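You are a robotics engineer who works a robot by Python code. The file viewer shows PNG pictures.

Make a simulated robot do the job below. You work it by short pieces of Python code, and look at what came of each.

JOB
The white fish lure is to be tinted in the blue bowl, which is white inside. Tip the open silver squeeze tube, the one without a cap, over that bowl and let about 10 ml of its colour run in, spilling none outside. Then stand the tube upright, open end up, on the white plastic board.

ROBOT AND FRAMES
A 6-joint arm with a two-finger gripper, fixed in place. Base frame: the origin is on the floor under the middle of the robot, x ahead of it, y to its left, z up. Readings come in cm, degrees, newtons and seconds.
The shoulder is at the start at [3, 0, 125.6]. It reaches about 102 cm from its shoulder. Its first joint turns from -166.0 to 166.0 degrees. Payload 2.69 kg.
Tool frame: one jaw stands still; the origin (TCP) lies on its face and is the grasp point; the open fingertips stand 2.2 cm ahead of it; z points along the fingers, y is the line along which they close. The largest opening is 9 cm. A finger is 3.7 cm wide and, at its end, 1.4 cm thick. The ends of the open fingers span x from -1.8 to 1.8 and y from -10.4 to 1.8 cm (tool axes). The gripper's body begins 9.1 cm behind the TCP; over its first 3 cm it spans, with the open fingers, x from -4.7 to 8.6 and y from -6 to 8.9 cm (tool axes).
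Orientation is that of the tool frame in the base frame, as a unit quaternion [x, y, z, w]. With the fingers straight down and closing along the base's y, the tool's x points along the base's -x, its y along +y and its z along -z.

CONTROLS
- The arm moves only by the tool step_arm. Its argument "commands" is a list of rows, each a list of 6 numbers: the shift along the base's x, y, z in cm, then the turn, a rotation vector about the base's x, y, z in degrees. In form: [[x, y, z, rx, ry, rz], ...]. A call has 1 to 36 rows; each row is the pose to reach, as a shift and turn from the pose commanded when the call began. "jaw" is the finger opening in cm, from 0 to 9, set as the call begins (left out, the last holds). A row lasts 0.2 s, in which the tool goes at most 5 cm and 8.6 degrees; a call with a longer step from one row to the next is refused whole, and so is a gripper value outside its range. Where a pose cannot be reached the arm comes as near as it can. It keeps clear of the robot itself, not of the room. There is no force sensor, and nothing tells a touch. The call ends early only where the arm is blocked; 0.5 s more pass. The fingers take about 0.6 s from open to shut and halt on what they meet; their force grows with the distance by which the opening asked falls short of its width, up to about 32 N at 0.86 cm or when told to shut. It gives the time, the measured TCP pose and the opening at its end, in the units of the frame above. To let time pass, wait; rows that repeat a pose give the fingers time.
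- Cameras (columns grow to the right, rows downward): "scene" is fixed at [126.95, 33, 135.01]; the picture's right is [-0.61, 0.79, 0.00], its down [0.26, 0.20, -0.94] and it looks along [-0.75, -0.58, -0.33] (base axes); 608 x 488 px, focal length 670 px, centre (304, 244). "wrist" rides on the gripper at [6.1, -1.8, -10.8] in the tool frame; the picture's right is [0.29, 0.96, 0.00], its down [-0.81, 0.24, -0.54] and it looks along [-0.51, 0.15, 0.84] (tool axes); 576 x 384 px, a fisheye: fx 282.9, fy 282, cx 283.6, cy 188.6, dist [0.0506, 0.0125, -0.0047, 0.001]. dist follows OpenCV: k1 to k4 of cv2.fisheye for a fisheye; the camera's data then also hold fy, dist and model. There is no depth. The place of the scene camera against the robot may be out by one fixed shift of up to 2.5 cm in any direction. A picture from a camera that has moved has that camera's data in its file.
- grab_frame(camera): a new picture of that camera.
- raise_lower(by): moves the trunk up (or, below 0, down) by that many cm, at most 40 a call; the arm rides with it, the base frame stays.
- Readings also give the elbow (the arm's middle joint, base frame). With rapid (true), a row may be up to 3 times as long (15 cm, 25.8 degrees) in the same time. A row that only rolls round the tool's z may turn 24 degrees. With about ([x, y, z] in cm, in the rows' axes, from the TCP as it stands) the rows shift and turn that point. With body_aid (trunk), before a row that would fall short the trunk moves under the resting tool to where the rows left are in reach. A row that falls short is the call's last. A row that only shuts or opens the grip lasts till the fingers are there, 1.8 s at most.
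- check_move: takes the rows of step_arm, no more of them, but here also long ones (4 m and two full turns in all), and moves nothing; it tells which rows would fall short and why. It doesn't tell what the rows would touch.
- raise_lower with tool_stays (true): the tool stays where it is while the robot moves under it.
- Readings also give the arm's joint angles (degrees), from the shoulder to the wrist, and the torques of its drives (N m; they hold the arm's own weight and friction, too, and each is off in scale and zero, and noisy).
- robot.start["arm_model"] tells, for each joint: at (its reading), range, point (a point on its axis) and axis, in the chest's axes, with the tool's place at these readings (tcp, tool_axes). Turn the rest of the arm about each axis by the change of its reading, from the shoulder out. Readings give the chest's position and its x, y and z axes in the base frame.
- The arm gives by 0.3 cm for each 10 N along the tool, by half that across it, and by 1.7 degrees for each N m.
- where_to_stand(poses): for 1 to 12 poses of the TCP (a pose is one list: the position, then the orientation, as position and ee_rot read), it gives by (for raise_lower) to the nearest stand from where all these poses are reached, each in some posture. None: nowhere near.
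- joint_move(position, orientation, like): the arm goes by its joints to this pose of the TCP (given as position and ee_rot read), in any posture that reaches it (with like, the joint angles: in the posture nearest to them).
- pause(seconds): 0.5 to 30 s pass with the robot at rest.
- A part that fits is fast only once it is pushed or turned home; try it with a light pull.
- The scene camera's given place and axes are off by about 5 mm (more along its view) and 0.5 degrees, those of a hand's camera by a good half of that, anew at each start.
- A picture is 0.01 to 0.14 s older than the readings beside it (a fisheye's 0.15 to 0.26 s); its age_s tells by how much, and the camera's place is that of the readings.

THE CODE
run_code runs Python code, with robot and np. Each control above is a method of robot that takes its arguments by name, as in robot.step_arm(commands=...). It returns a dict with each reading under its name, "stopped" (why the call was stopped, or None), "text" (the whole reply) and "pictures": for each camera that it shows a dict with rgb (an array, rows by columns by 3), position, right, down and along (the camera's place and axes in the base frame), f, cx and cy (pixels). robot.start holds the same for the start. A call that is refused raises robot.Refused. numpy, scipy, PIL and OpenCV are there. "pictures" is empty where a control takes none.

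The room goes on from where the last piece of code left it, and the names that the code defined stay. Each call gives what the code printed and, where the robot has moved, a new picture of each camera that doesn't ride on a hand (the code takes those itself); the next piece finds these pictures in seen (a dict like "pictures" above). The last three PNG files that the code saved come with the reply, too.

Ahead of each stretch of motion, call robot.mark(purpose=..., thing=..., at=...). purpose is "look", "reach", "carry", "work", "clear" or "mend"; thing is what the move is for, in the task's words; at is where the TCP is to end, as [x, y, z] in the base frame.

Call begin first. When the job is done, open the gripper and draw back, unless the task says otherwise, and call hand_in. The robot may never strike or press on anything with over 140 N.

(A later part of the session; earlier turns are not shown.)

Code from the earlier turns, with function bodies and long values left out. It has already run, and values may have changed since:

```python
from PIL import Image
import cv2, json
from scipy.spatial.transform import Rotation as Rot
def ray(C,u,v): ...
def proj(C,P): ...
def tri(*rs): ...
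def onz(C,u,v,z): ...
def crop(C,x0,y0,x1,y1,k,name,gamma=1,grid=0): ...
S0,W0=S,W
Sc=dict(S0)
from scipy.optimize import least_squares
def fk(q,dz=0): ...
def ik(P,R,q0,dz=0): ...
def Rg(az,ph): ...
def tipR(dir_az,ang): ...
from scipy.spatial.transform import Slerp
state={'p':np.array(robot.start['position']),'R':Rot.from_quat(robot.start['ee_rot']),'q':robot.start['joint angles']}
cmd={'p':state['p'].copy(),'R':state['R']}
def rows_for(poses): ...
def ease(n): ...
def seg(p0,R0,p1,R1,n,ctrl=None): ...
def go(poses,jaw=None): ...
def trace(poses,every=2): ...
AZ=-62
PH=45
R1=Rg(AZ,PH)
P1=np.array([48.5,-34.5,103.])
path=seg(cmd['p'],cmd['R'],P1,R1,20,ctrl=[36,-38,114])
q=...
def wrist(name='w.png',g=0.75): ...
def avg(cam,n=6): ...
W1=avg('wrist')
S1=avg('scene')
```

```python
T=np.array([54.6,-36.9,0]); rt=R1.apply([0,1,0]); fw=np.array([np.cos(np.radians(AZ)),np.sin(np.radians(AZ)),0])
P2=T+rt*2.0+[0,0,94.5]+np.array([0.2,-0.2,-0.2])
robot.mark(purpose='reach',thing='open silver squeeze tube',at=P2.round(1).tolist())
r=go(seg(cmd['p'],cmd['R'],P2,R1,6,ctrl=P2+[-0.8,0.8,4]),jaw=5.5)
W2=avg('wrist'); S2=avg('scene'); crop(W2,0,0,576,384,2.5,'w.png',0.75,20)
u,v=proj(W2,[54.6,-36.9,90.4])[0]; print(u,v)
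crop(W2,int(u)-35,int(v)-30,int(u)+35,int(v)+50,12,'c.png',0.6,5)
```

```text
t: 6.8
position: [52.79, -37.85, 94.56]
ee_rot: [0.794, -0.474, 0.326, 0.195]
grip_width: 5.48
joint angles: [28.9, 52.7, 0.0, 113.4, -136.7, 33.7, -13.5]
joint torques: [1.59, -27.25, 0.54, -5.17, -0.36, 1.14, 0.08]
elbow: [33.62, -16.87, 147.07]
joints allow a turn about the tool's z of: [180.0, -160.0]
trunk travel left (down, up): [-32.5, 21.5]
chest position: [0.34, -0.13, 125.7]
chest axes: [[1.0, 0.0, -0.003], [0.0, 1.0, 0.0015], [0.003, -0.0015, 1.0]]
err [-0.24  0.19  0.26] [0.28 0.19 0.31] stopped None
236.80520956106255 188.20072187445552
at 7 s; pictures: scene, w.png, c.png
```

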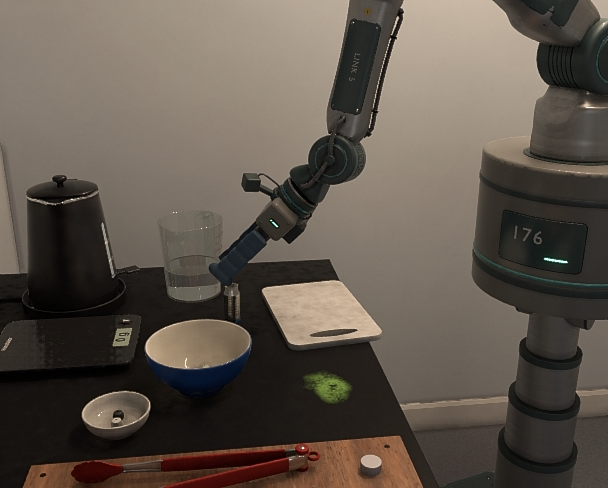

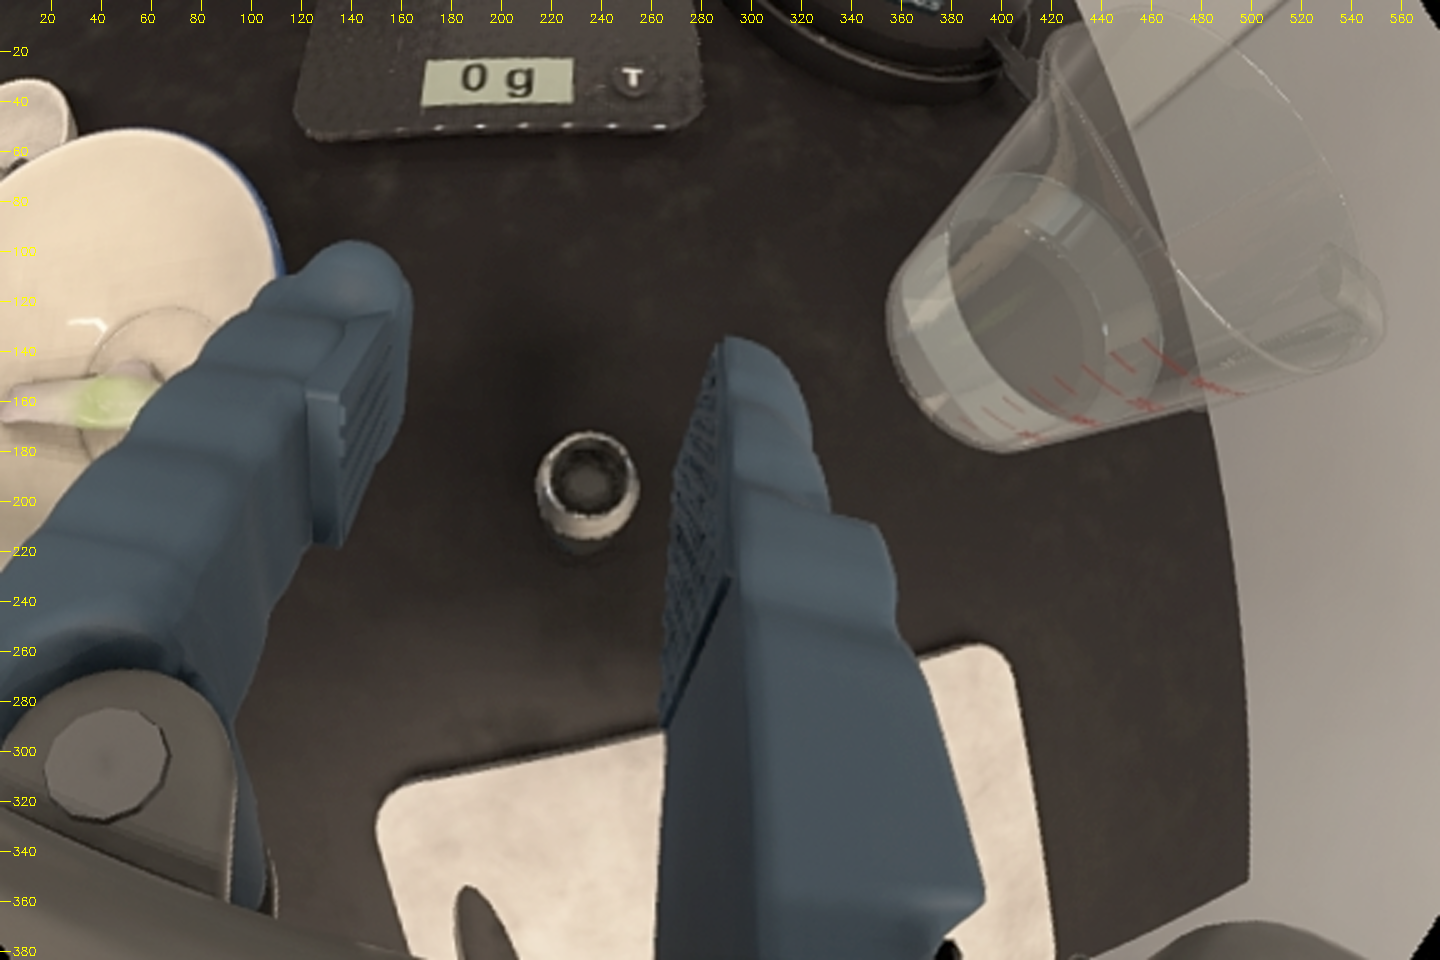

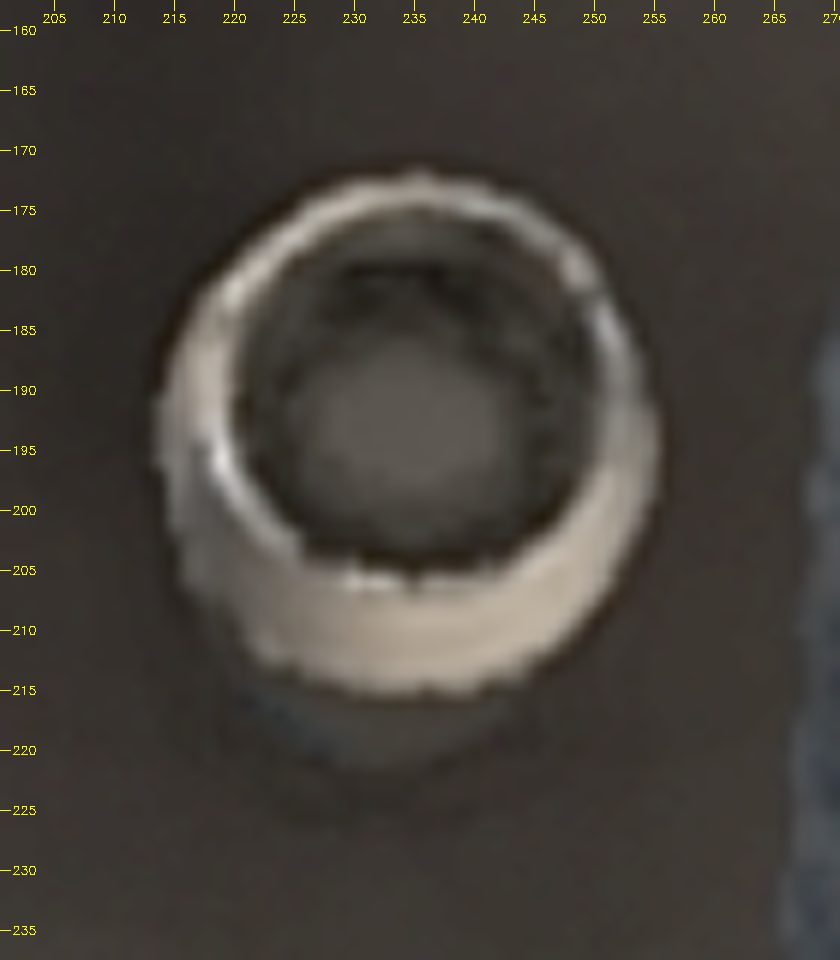

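```python
def avgf(cam,n=24):
    Cs=[robot.grab_frame(camera=cam)['pictures'][cam] for _ in range(n)]
    C=dict(Cs[-1]); C['f32']=np.mean([c['rgb'].astype(np.float32) for c in Cs],0); C['rgb']=C['f32'].round().astype(np.uint8)
    C['sd']=float(np.std([c['rgb'].astype(np.float32) for c in Cs],0).mean())
    return C
def stretch(C,x0,y0,x1,y1,k,lo,hi,name=None,sat=1):
    im=C.get('f32',C['rgb'].astype(np.float32))[y0:y1,x0:x1]
    g=im.mean(2,keepdims=True); im=g+(im-g)*sat
    im=cv2.resize(im,None,fx=k,fy=k,interpolation=cv2.INTER_CUBIC)
    im=(np.clip((im-lo)/(hi-lo),0,1)*255).astype(np.uint8)
    if name: Image.fromarray(im).save(name)
    return im
W2=avgf('wrist'); print(W2['sd'])
a=stretch(W2,208,165,262,228,12,0,60,sat=2); b=stretch(W1,203,130,239,172,18,0,90,sat=2)
Image.fromarray(np.hstack([a,b])).save('c.png')
print(W2['f32'][172:208:2,235].round(0).tolist())
stretch(W2,0,90,140,220,8,120,250,'d.png')
print(tri(ray(W1,221.2,147.3),ray(W2,235.3,189.7)),tri(ray(Sc,230.7,284.8),ray(W2,235.3,189.7)))
```

```text
2.989210605621338
[[51.0, 45.0, 39.0], [111.0, 104.0, 93.0], [41.0, 37.0, 30.0], [36.0, 33.0, 29.0], [11.0, 9.0, 7.0], [18.0, 16.0, 13.0], [19.0, 17.0, 14.0], [30.0, 28.0, 23.0], [42.0, 38.0, 33.0], [48.0, 44.0, 38.0], [49.0, 45.0, 39.0], [49.0, 45.0, 39.0], [50.0, 45.0, 39.0], [44.0, 40.0, 35.0], [31.0, 28.0, 24.0], [30.0, 27.0, 23.0], [14.0, 12.0, 8.0], [54.0, 47.0, 38.0]]
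(array([ 54.65, -36.89,  89.87]), [0.03, 0.03]) (array([ 54.66, -36.84,  90.43]), [0.09, 0.09])
at 7 s; pictures: c.png, d.png
```

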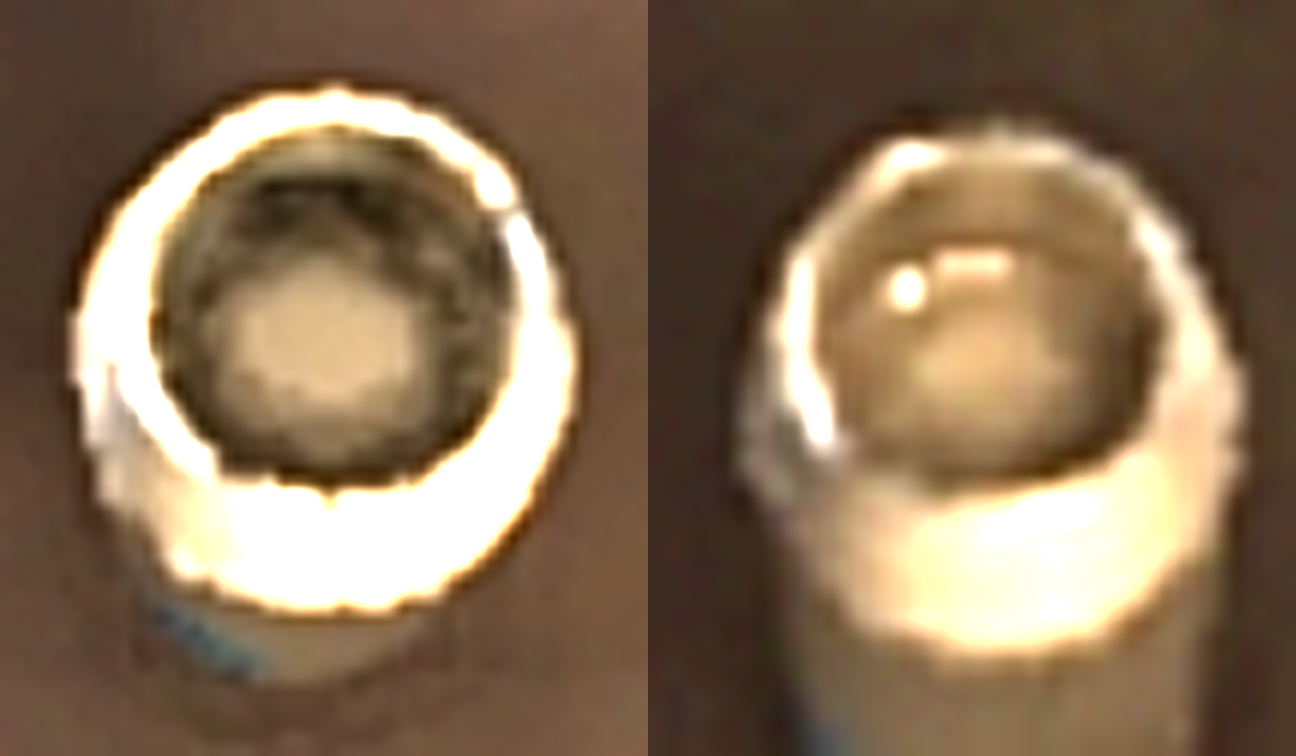

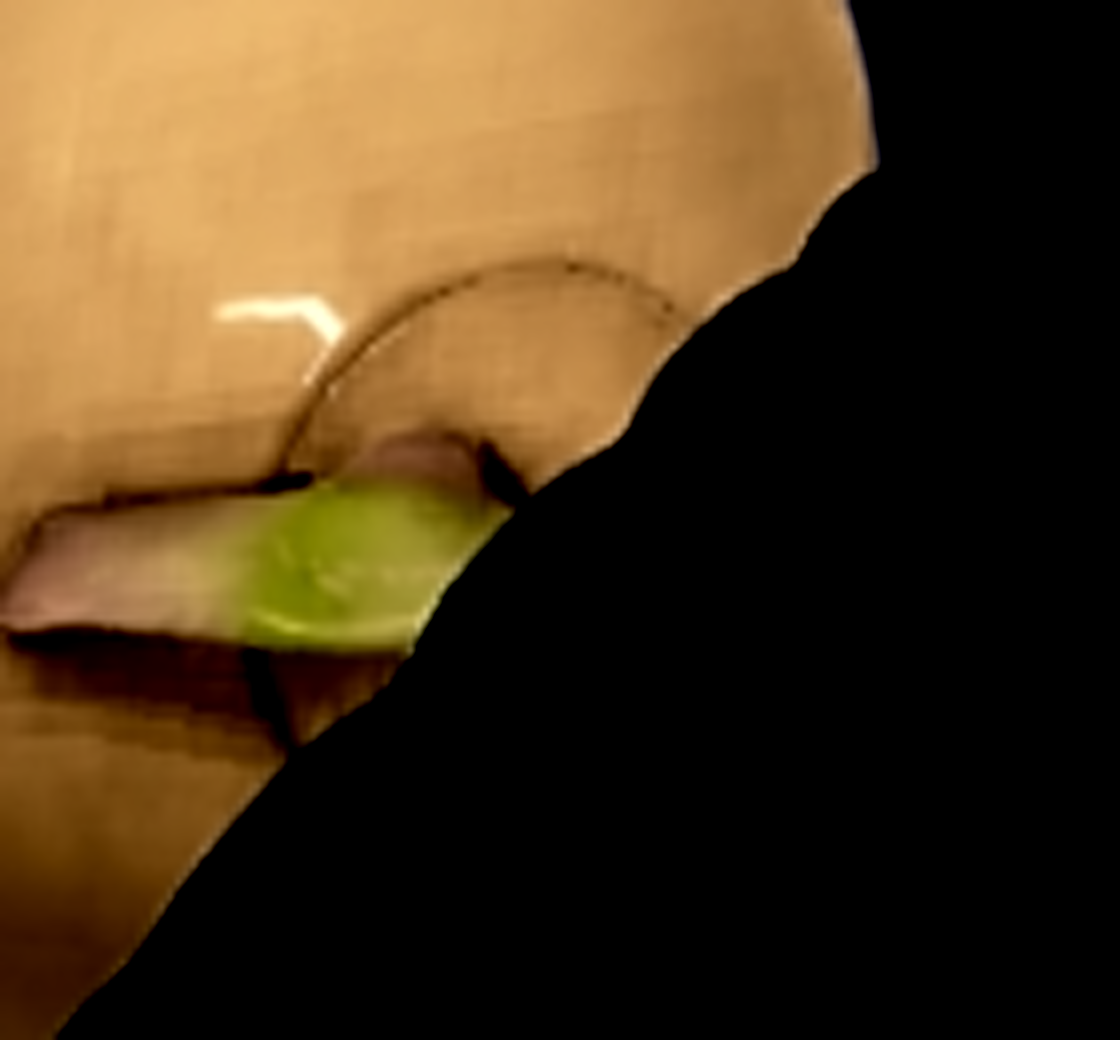

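```python
T=np.array([54.65,-36.87,0]); off=np.array([0.24,-0.19,-0.26])
P3=T+rt*1.5+[0,0,85.9]+off
robot.mark(purpose='reach',thing='open silver squeeze tube',at=(P3-off).round(1).tolist())
r=go(seg(cmd['p'],cmd['R'],P3,R1,6,ctrl=P3+rt*0.6+[0,0,2.5]))
W3=avgf('wrist'); S3=avgf('scene',8); crop(W3,0,0,576,384,2.5,'w.png',0.75,20)
u,v=proj(W3,[54.65,-36.87,90.1])[0]; print(u,v)
crop(W3,int(u)-60,int(v)-45,int(u)+60,int(v)+85,8,'c.png',0.6,10)
crop(S3,180,220,320,350,7,'d.png',0.7,10)
```

```text
t: 8.4
position: [53.27, -37.57, 85.94]
ee_rot: [0.794, -0.474, 0.326, 0.195]
grip_width: 5.48
joint angles: [28.3, 64.6, 0.0, 106.9, -140.9, 37.9, -7.5]
joint torques: [1.47, -28.57, 0.4, -3.83, -0.13, 1.05, -0.02]
elbow: [36.84, -18.17, 139.26]
joints allow a turn about the tool's z of: [180.0, -160.0]
trunk travel left (down, up): [-32.5, 21.5]
chest position: [0.41, -0.15, 125.69]
chest axes: [[1.0, 0.0, -0.0032], [0.0, 1.0, 0.0016], [0.0032, -0.0016, 1.0]]
err [-0.3   0.19  0.3 ] [0.28 0.19 0.31] stopped None
264.913657581838 139.59593147000683
at 8 s; pictures: scene, w.png, c.png, d.png
```

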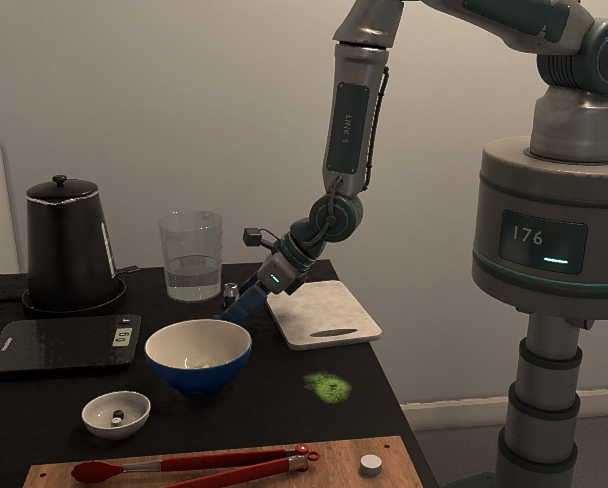

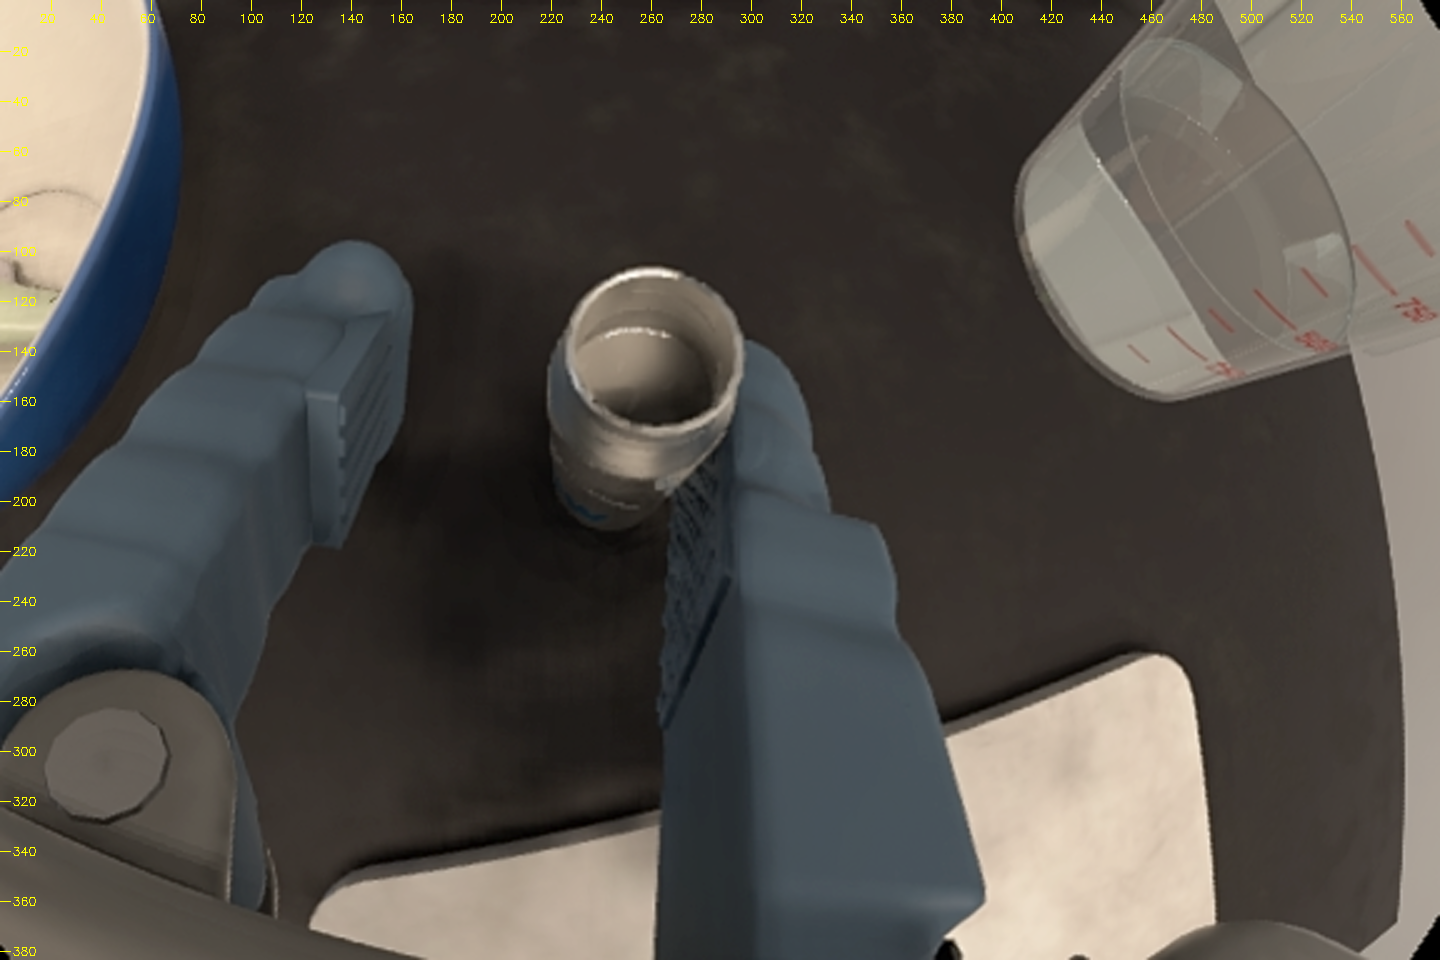

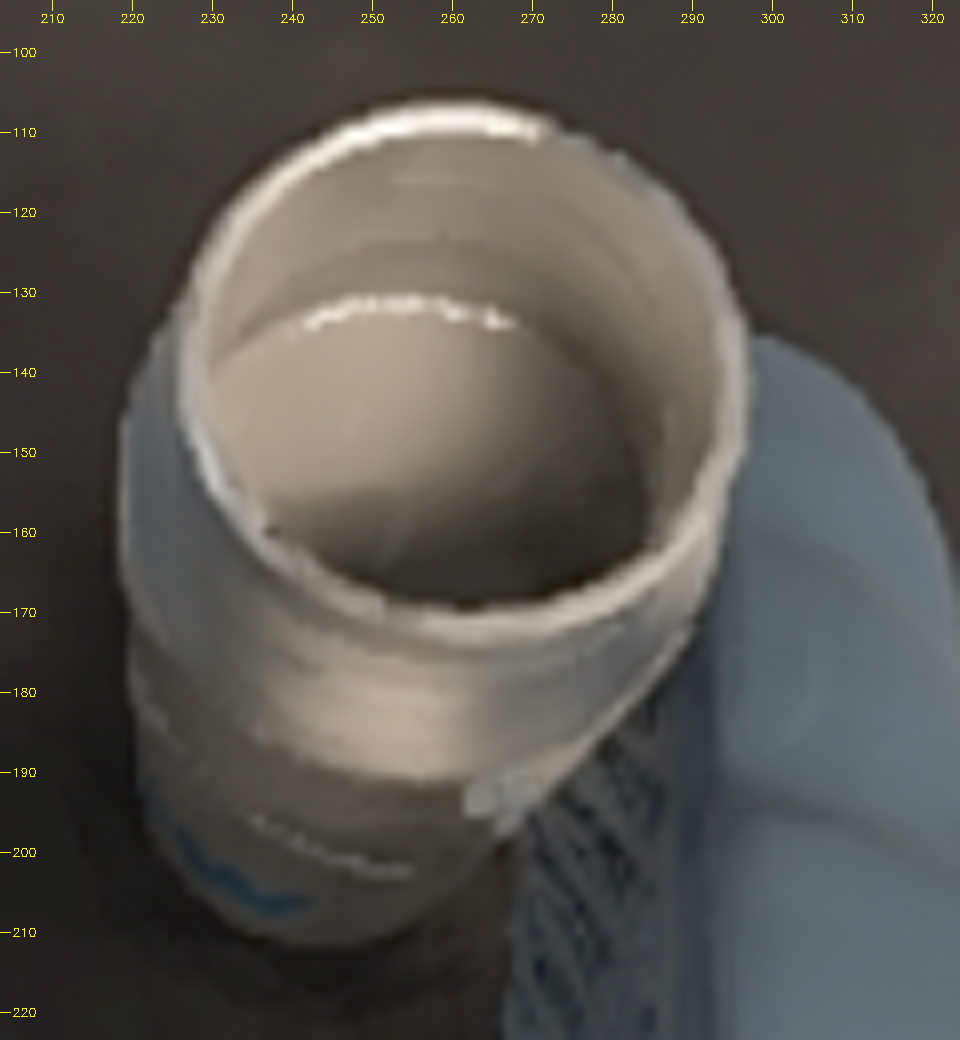

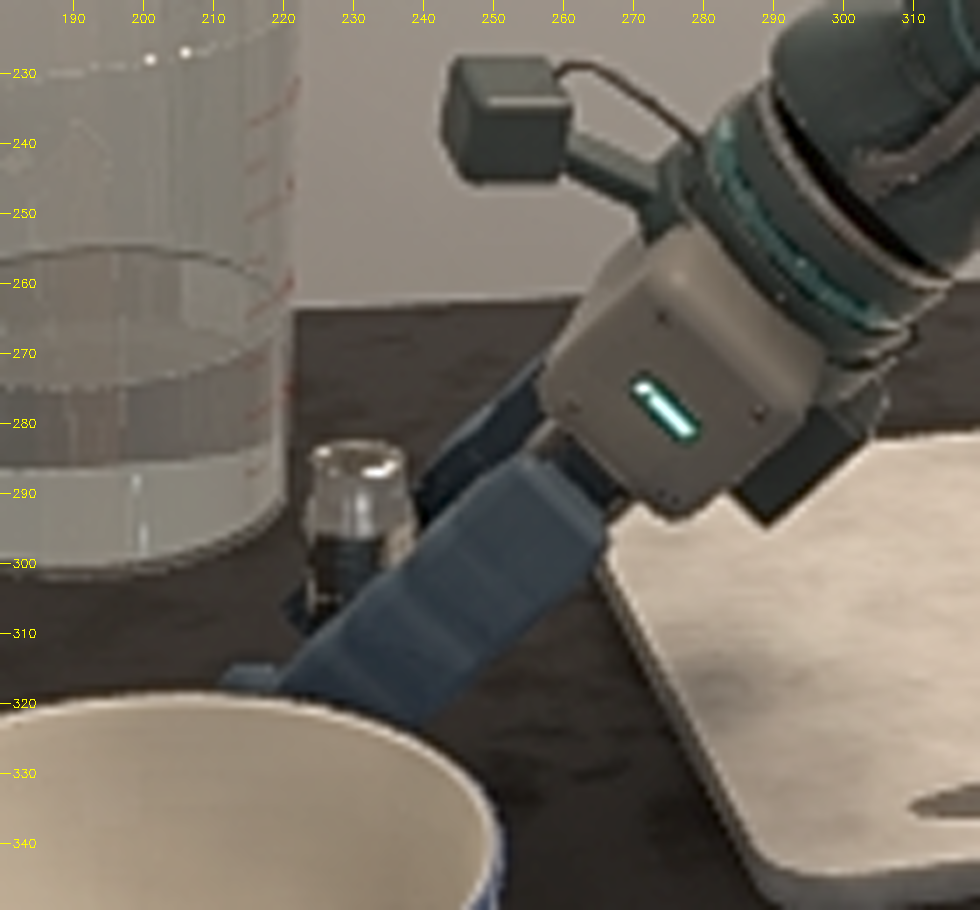

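```python
def circ(c,r,ax=(0,0,1),n=180):
    ax=np.array(ax,float);ax/=np.linalg.norm(ax);e1=np.cross(ax,[0.3,0.9,0.1]);e1/=np.linalg.norm(e1);e2=np.cross(ax,e1)
    t=np.linspace(0,2*np.pi,n);return np.array(c)+r*(np.outer(np.cos(t),e1)+np.outer(np.sin(t),e2))
def cres(C,pts,c,r,ax=(0,0,1)):
    out=[]
    for u,v in pts:
        o,d=ray(C,u,v);s=((np.array(c)-o)@ax)/(d@ax);out.append((np.linalg.norm(o+s*d-c)-r)*283/s)
    return np.array(out)
def ridge(C,c,rx,ry,w=3,n=36):
    from scipy.ndimage import map_coordinates
    g=C.get('f32',C['rgb'].astype(float)).mean(2);out=[]
    for t in np.linspace(0,2*np.pi,n,endpoint=False):
        s=np.linspace(-w,w,41);x=c[0]+(rx+s)*np.cos(t);y=c[1]+(ry+s)*np.sin(t)
        v=map_coordinates(g,[y,x],order=3);i=v.argmax()
        if 2<i<38: out.append((x[i],y[i]))
    return out
r3=ridge(W3,(261.2,140),34,31.7); r2=ridge(W2,(235.3,189.7),16.5,16.3,2); r1=ridge(W1,(221.2,147.5),10.5,10,1.6)
def f(x):
    c=x[:3];return np.r_[cres(W3,r3,c,x[3]),cres(W2,r2,c,x[3]),cres(W1,r1,c,x[3])]
s=least_squares(f,[54.65,-36.87,90.1,1.0],loss='soft_l1',f_scale=.5);print(s.x.round(3),np.std(s.fun).round(2)); M=s.x
s3=least_squares(lambda x:cres(W3,r3,x,M[3]),M[:3],loss='soft_l1',f_scale=.5);print(s3.x.round(3),np.std(s3.fun).round(2)); M3=s3.x
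for nm,pts in (('glint',[(241,134),(247,132),(254,131),(260,132),(266,133.7),(275,139),(281,147),(284.5,157),(233,138)]),('upper',[(235,134),(242,127.5),(250,124),(258,123.3),(268,126),(276,131)]),('shoulder',[(219,153),(220,168),(236,185.5),(246,190),(256,191.5)]),('foot',[(224,200),(232,208),(243,211.5),(254,209)])):
    s=least_squares(lambda x:cres(W3,pts,[M3[0],M3[1],x[0]],x[1]),[88,1.1]);print(nm,s.x.round(2),'depth',(M3[2]-s.x[0]).round(2),np.std(s.fun).round(2))
print('tube in tool',state['R'].inv().apply(M3-state['p']).round(2))
stretch(W3,215,100,305,200,10,10,170,'c.png',sat=2)
```

```text
[ 54.684 -36.803  90.156   1.008] 1.02
[ 54.694 -36.786  90.2  ] 0.43
glint [88.04  1.14] depth 2.16 0.3
upper [89.18  0.95] depth 1.02 0.36
shoulder [88.73  1.31] depth 1.47 0.54
foot [82.21  1.27] depth 7.99 0.24
tube in tool [ 2.98 -1.62 -3.04]
at 8 s; pictures: c.png
```

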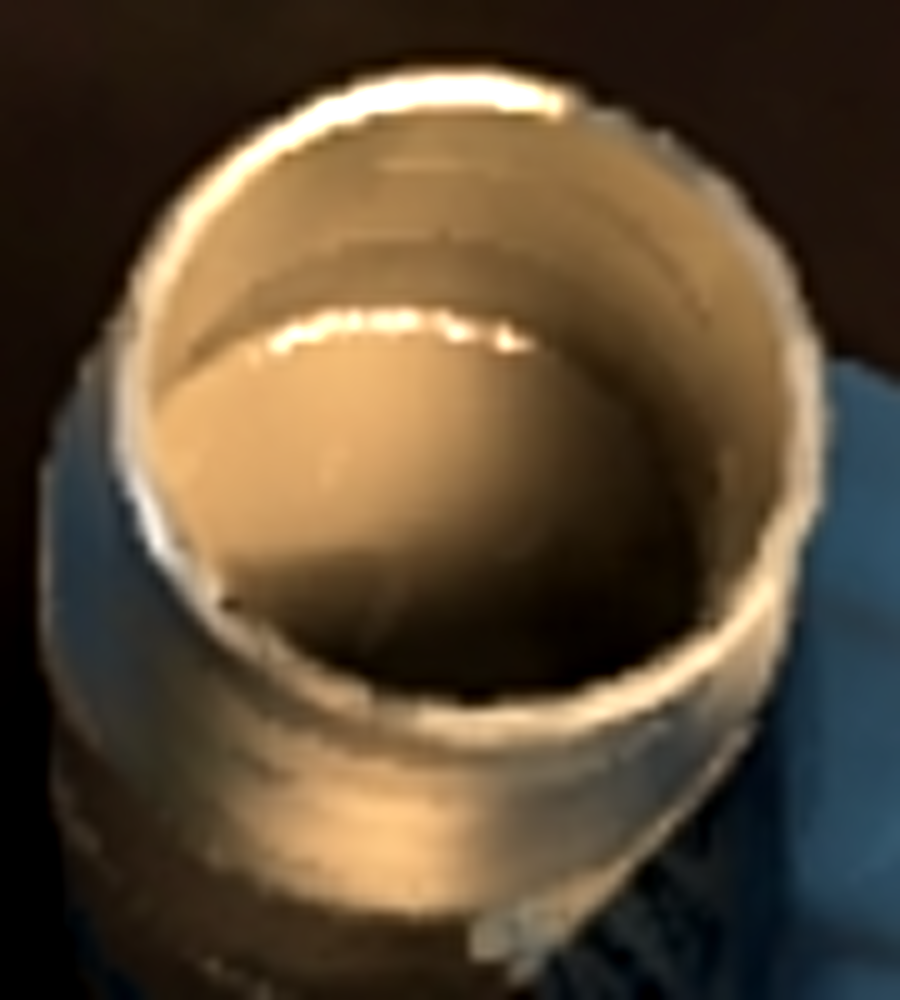

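```python
def tp(C,pt): return proj(C,state['p']+state['R'].apply(pt))
im=crop(W3,200,100,340,310,5,'c.png',0.6,10)
for x in(1.85,-1.85):
    for z in np.arange(-4,2.3,0.31):
        u,v=tp(W3,[x,0,z])[0]; cv2.circle(im,(int((u-200+.5)*5),int((v-100+.5)*5)),2,(255,0,0),-1)
for c,rr in((M3,1.0),(M3-[0,0,1.47],1.32),(M3-[0,0,4.2],1.32),(M3-[0,0,8.5],1.32)):
    for u,v in proj(W3,circ(c,rr,n=60)): cv2.circle(im,(int((u-200+.5)*5),int((v-100+.5)*5)),1,(0,255,0),-1)
Image.fromarray(im).save('c.png')
```

```text
at 8 s; pictures: c.png
```

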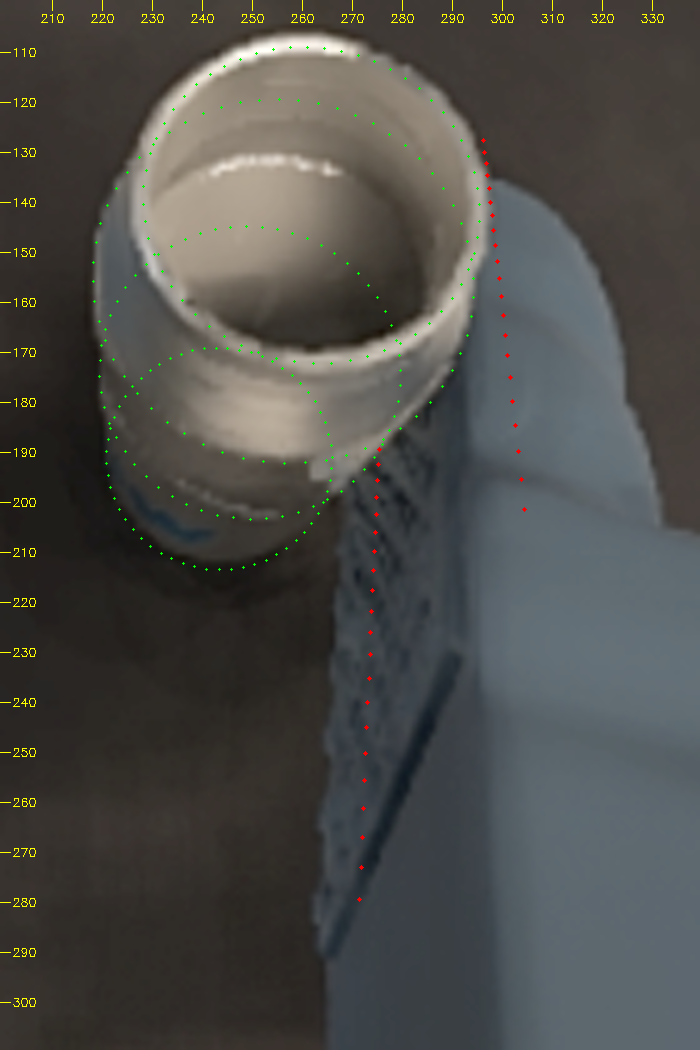

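```python
robot.mark(purpose='reach',thing='open silver squeeze tube',at=state['p'].round(1).tolist())
r=go([(cmd['p'],cmd['R'])]*3,jaw=2.1)
W4=avgf('wrist'); S4=avgf('scene',8); crop(W4,0,0,576,384,2.5,'w.png',0.75,20)
crop(W4,170,90,330,240,6,'c.png',0.6,10)
r4=ridge(W4,(261.2,140),34,31.7,w=5)
s3=least_squares(lambda x:cres(W4,r4,x,M[3]),M[:3],loss='soft_l1',f_scale=.5);print(s3.x.round(3),np.std(s3.fun).round(2)); M4=s3.x
print('tube in tool',state['R'].inv().apply(M4-state['p']).round(2))
```

```text
t: 9.3
position: [53.3, -37.55, 85.96]
ee_rot: [0.793, -0.474, 0.328, 0.196]
grip_width: 2.22
joint angles: [28.2, 64.6, 0.0, 106.9, -141.0, 38.3, -7.3]
joint torques: [1.07, -26.95, 0.35, -2.97, -0.17, 0.68, 0.03]
elbow: [36.95, -18.1, 139.45]
joints allow a turn about the tool's z of: [180.0, -160.0]
trunk travel left (down, up): [-32.5, 21.5]
chest position: [0.41, -0.15, 125.69]
chest axes: [[1.0, 0.0, -0.0032], [0.0, 1.0, 0.0016], [0.0032, -0.0016, 1.0]]
err [-0.27  0.21  0.32] [0.06 0.02 0.27] stopped None
[ 54.502 -36.783  90.272] 0.84
tube in tool [ 2.97 -1.42 -3.13]
at 9 s; pictures: scene, w.png, c.png
```

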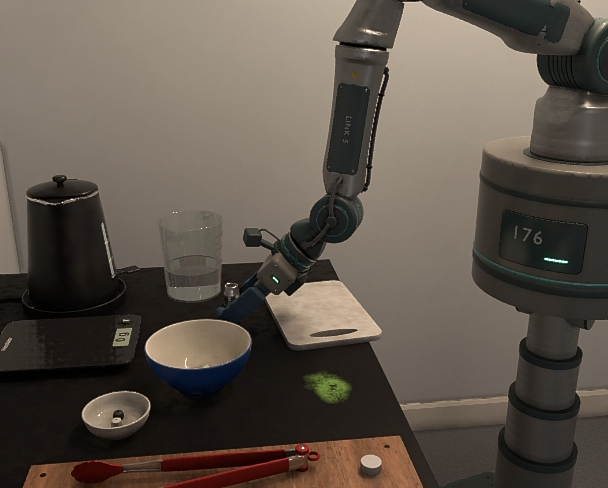

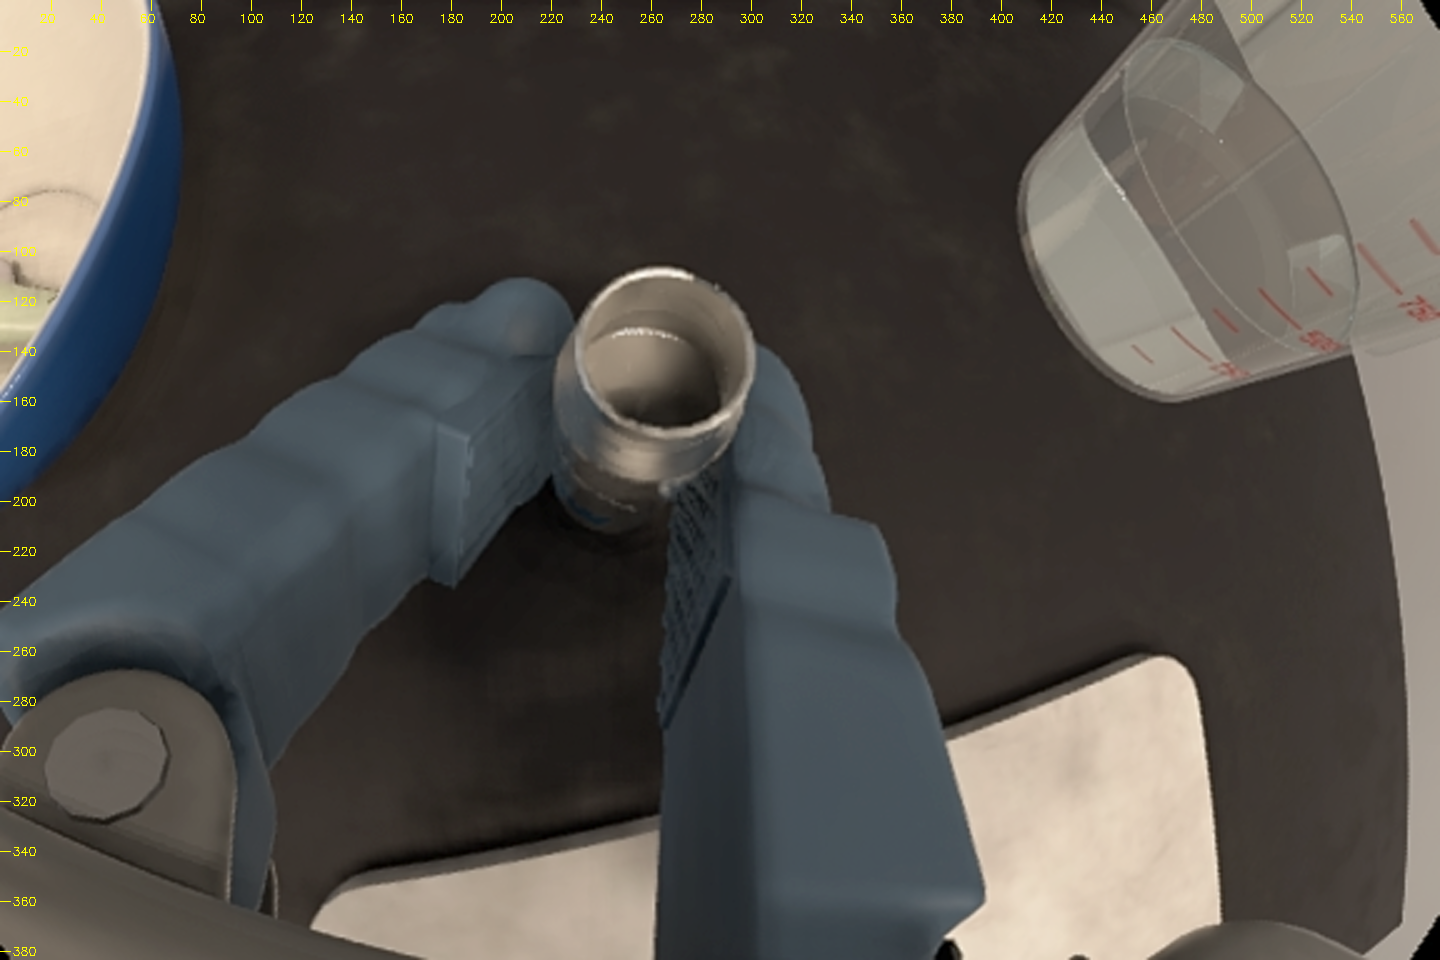

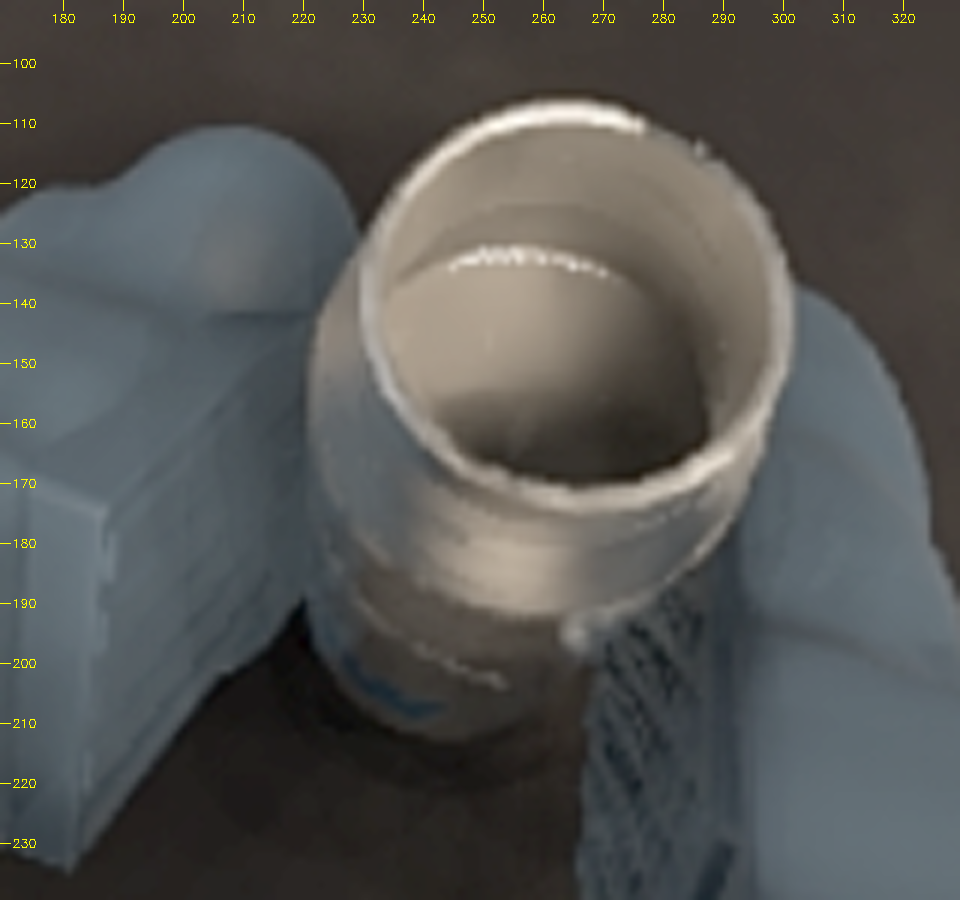

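```python
from scipy.ndimage import map_coordinates
def edge_fit(C,c,r,ts,w=5,sign=-1,ch=0):
    g=C.get('f32',C['rgb'].astype(float))[...,ch];out=[]
    for t in np.radians(ts):
        e=np.array([np.cos(t),np.sin(t),0]);p=proj(C,np.array(c)+r*e)[0];tt=proj(C,np.array(c)+r*np.array([np.cos(t+.01),np.sin(t+.01),0]))[0]-p
        n=np.array([tt[1],-tt[0]]);n/=np.linalg.norm(n)
        if n@(proj(C,np.array(c)+(r+.1)*e)[0]-p)<0:n=-n
        s=np.linspace(-w,w,10*w+1);x=p[0]+s*n[0];y=p[1]+s*n[1]
        if x.min()<1 or y.min()<1 or x.max()>g.shape[1]-2 or y.max()>g.shape[0]-2: continue
        v=map_coordinates(g,[y,x],order=3);d=np.gradient(v)*sign*5;i=d.argmax()
        if d[i]>25: out.append((x[i],y[i]))
    return out
pts1=[(18,130),(22,108),(32,88),(66,61.5),(92,56.3),(118,63),(133,81),(138,98),(23,157),(34,173)]
pts2=[(0,70),(25,55),(52,50.5),(80,58),(100,77),(110,104)]
pts3=[(59,10),(58,50),(48,90),(28,128),(5,156)]
s=least_squares(lambda x:np.r_[cres(W1,pts1,x[:3],x[3]),cres(W2,pts2,x[:3],x[3]),cres(W3,pts3,x[:3],x[3])],[70,-28.5,89,7.4]);print(s.x.round(2),np.std(s.fun));B=s.x
for it in range(2):
    E=[(C,edge_fit(C,B[:3],B[3],np.arange(0,360,5),w=3)) for C in(W1,W2,W3)]
    s=least_squares(lambda x:np.concatenate([cres(C,p,x[:3],x[3]) for C,p in E]),B,loss='cauchy',f_scale=.5);B=s.x;print(B.round(2),[len(p) for _,p in E],np.median(abs(s.fun)))
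es=edge_fit(Sc,B[:3],B[3],np.arange(0,360,5),w=4)
s=least_squares(lambda x:cres(Sc,es,np.r_[x[:2],B[2]],x[2]),[70,-28,7.4],loss='cauchy',f_scale=.3);print('scene',s.x.round(2))
ring2=[(35,149),(39,139),(47,130.5),(57,125),(70,123),(80,126),(86,131),(33,173),(36,182)]
ring3=[(0,84),(10,78),(22,75.5),(33,78),(40,83)]
s=least_squares(lambda x:np.r_[cres(W2,ring2,x[:3],x[3]),cres(W3,ring3,x[:3],x[3])],[70,-28.5,82.5,2.5]);print('ring',s.x.round(2),np.std(s.fun))
s=least_squares(lambda x:np.r_[cres(W2,ring2,np.r_[B[:2],x[0]],x[1]),cres(W3,ring3,np.r_[B[:2],x[0]],x[1])],[82.5,2.5]);print('ring',s.x.round(2),np.std(s.fun))
crop(W3,0,0,90,200,5,'c.png',1.3,10)
S3c=dict(S1);crop(S1,135,310,260,405,10,'d.png',0.6,10)
```

```text
[ 70.61 -28.96  87.42   7.7 ] 1.3896291920014168
[ 69.63 -29.01  88.37   7.46] [47, 23, 5] 0.4089163969545546
[ 69.47 -29.05  88.6    7.4 ] [47, 23, 13] 0.23628804641878814
scene [ 69.36 -29.3    7.4 ]
ring [ 69.24 -29.26  82.9    3.33] 0.461332404902014
ring [82.53  3.49] 1.1758974189018099
at 9 s; pictures: c.png, d.png
```

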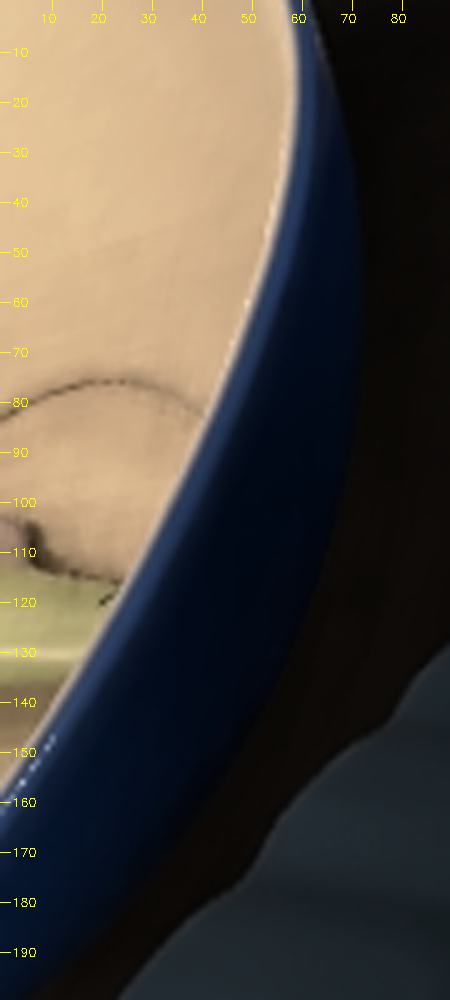

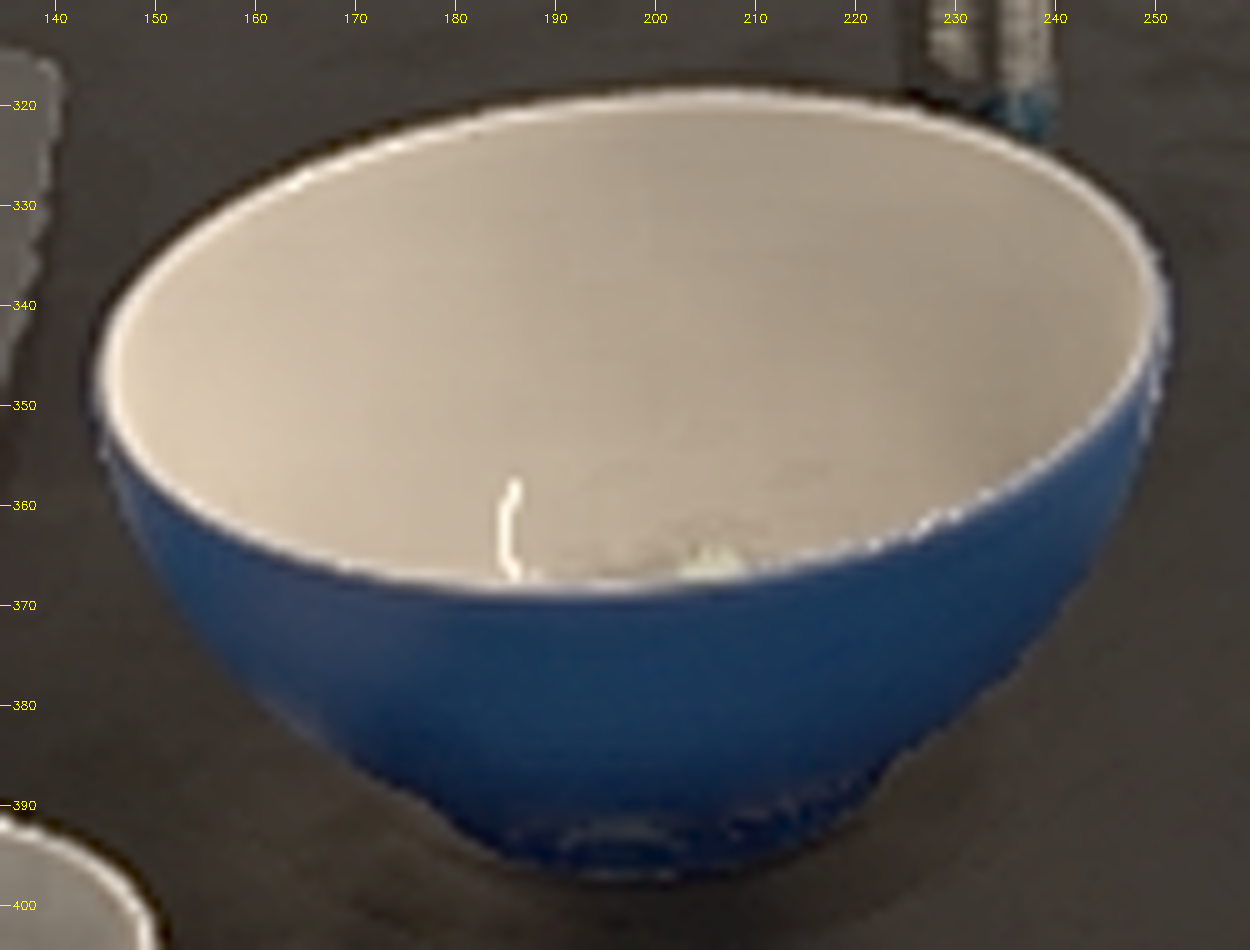

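```python
BC=np.array([69.4,-29.15,88.7])
def rin(d,rb=1.24,rn=0.95): return np.interp(d,[0,1.02,1.5,8.4],[rn,rn,rb,rb])
dd=np.linspace(0,8.4,841)
def vol(theta,d0,rb=1.24,rn=0.95):
    # plane crosses the axis at depth d0; s = coordinate toward the low side
    r=rin(dd,rb,rn);t=np.tan(np.radians(max(theta,1e-3)));s=np.clip((d0-dd)/t/r,-1,1)
    return float(np.sum(r*r*(np.arccos(s)-s*np.sqrt(1-s*s)))*0.01)
def keep(theta,head=0,rb=1.24,rn=0.95):
    th=np.radians(theta);return vol(theta,rn*np.tan(th)-head/np.cos(th),rb,rn)
print('V0',vol(0,2.25))
for th in range(56,90,2): print(th,[round(keep(th,h),1) for h in(0,.1,.2,.3)])
Rt0=state['R']; mouth_t=np.array([2.97,-1.42,-3.13]); ax_t=Rt0.inv().apply([0,0,1])
def pourR(az,th,psi=40): return tipR(az+90-psi,th)*Rot.from_euler('z',az-AZ,degrees=True)*R1
for az in(-62,-45,-30,-15,0,15):
    q=state['q'];print('az',az)
    for th in(30,55,68,80,92):
        R=pourR(az,th);P=BC+[0,0,5.5]-R.apply(mouth_t);q,e=ik(P,R,q);print('  ',th,q,e,R.apply([0,0,1]).round(2))
```

```text
V0 29.731806678902746
56 [32.9, 33.6, 34.2, 34.8]
58 [32.4, 33.1, 33.8, 34.5]
60 [31.8, 32.6, 33.3, 34.0]
62 [31.1, 32.0, 32.8, 33.5]
64 [30.4, 31.3, 32.1, 33.0]
66 [29.5, 30.5, 31.4, 32.3]
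68 [28.4, 29.5, 30.6, 31.5]
70 [27.2, 28.4, 29.5, 30.6]
72 [25.7, 27.0, 28.3, 29.5]
74 [23.8, 25.3, 26.8, 28.2]
76 [21.4, 23.2, 24.8, 26.4]
78 [18.6, 20.5, 22.3, 24.1]
80 [15.7, 17.5, 19.4, 21.3]
82 [12.7, 14.5, 16.4, 18.3]
84 [9.8, 11.5, 13.4, 15.3]
86 [7.0, 8.6, 10.4, 12.3]
88 [4.4, 5.9, 7.6, 9.4]
az -62
   30 [  14.4   69.2    0.    69.2  -46.6   48.  -107.4] 0.0 [-0.07 -0.54 -0.84]
   55 [  14.2   81.8    0.    40.2  -34.1   80.9 -136.1] 0.0 [-0.42 -0.46 -0.78]
   68 [  14.    95.7    0.    11.6  -35.2  102.5 -151.4] 1.14 [-0.59 -0.43 -0.69]
   80 [  13.6   96.2    0.    11.6  -37.9  108.8 -158.4] 3.89 [-0.72 -0.4  -0.57]
   92 [  13.1   97.     0.    11.6  -41.9  114.9 -166.1] 6.54 [-0.82 -0.38 -0.43]
az -45
   30 [  16.    65.6    0.    78.1  -57.7   35.5 -112. ] 0.0 [ 0.09 -0.54 -0.84]
   55 [  13.9   74.4    0.    56.7  -42.6   65.4 -141.2] 0.0 [-0.27 -0.57 -0.78]
   68 [  13.    83.     0.    39.5  -42.    83.1 -153.4] 0.0 [-0.44 -0.58 -0.69]
   80 [  12.2   97.2    0.    11.6  -46.   102.  -169.2] 0.77 [-0.57 -0.59 -0.57]
   92 [  11.3   98.2    0.    11.6  -51.3  107.4 -176.1] 3.18 [-0.67 -0.6  -0.43]
az -30
   30 [  18.3   63.4    0.    83.6  -69.6   25.3 -114.7] 0.0 [ 0.22 -0.5  -0.84]
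   55 [  14.4   69.8    0.    67.4  -51.6   53.1 -144.8] 0.0 [-0.11 -0.62 -0.78]
   68 [  12.7   75.7    0.    56.1  -50.6   68.3 -154.9] 0.0 [-0.27 -0.68 -0.69]
   80 [  11.4   83.     0.    42.6  -52.3   82.4 -164.8] 0.0 [-0.39 -0.72 -0.57]
   92 [  10.3   97.3    0.    15.7  -57.4   98.9 -181.2] 0.0 [-0.49 -0.76 -0.43]
az -15
   30 [  21.1   62.2    0.    86.8  -84.2   15.7 -115.3] 0.0 [ 0.34 -0.42 -0.84]
   55 [  15.6   66.4    0.    75.7  -62.6   41.7 -147. ] 0.0 [ 0.05 -0.63 -0.78]
   68 [  13.1   70.6    0.    68.1  -61.5   55.4 -155.3] 0.0 [-0.09 -0.72 -0.69]
   80 [  11.2   75.6    0.    59.9  -62.6   67.6 -162.6] 0.0 [-0.2  -0.8  -0.57]
   92 [   9.7   81.6    0.    50.3  -65.4   79.2 -170.6] 0.0 [-0.28 -0.86 -0.43]
az 0
   30 [  24.2   61.9    0.    87.7 -107.     6.6 -108. ] 0.0 [ 0.44 -0.32 -0.84]
   55 [  17.6   64.     0.    81.9  -76.3   31.1 -147.1] 0.0 [ 0.21 -0.59 -0.78]
   68 [  14.5   66.9    0.    77.3  -75.4   43.9 -153.6] 0.0 [ 0.1  -0.72 -0.69]
   80 [  12.    70.5    0.    72.2  -76.3   55.4 -159. ] 0.0 [ 0.02 -0.82 -0.57]
   92 [  10.    74.9    0.    66.5  -78.4   66.2 -164.7] 0.0 [-0.05 -0.9  -0.43]
az 15
   30 [  27.2   62.5    0.    86.1 -249.5    3.7   19.2] 0.0 [ 0.51 -0.19 -0.84]
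   55 [  20.2   62.5    0.    85.7 -274.2  -21.4   36.4] 0.0 [ 0.36 -0.52 -0.78]
   68 [  16.7   64.3    0.    84.  -273.7  -34.    31.5] 0.0 [ 0.29 -0.67 -0.69]
   80 [  13.9   66.9    0.    81.5 -274.3  -45.4   27.3] 0.0 [ 0.23 -0.79 -0.57]
   92 [  11.5   70.4    0.    78.3 -275.7  -56.4   23. ] 0.0 [ 0.19 -0.88 -0.43]
at 9 s; pictures: none, as the robot has not moved
```

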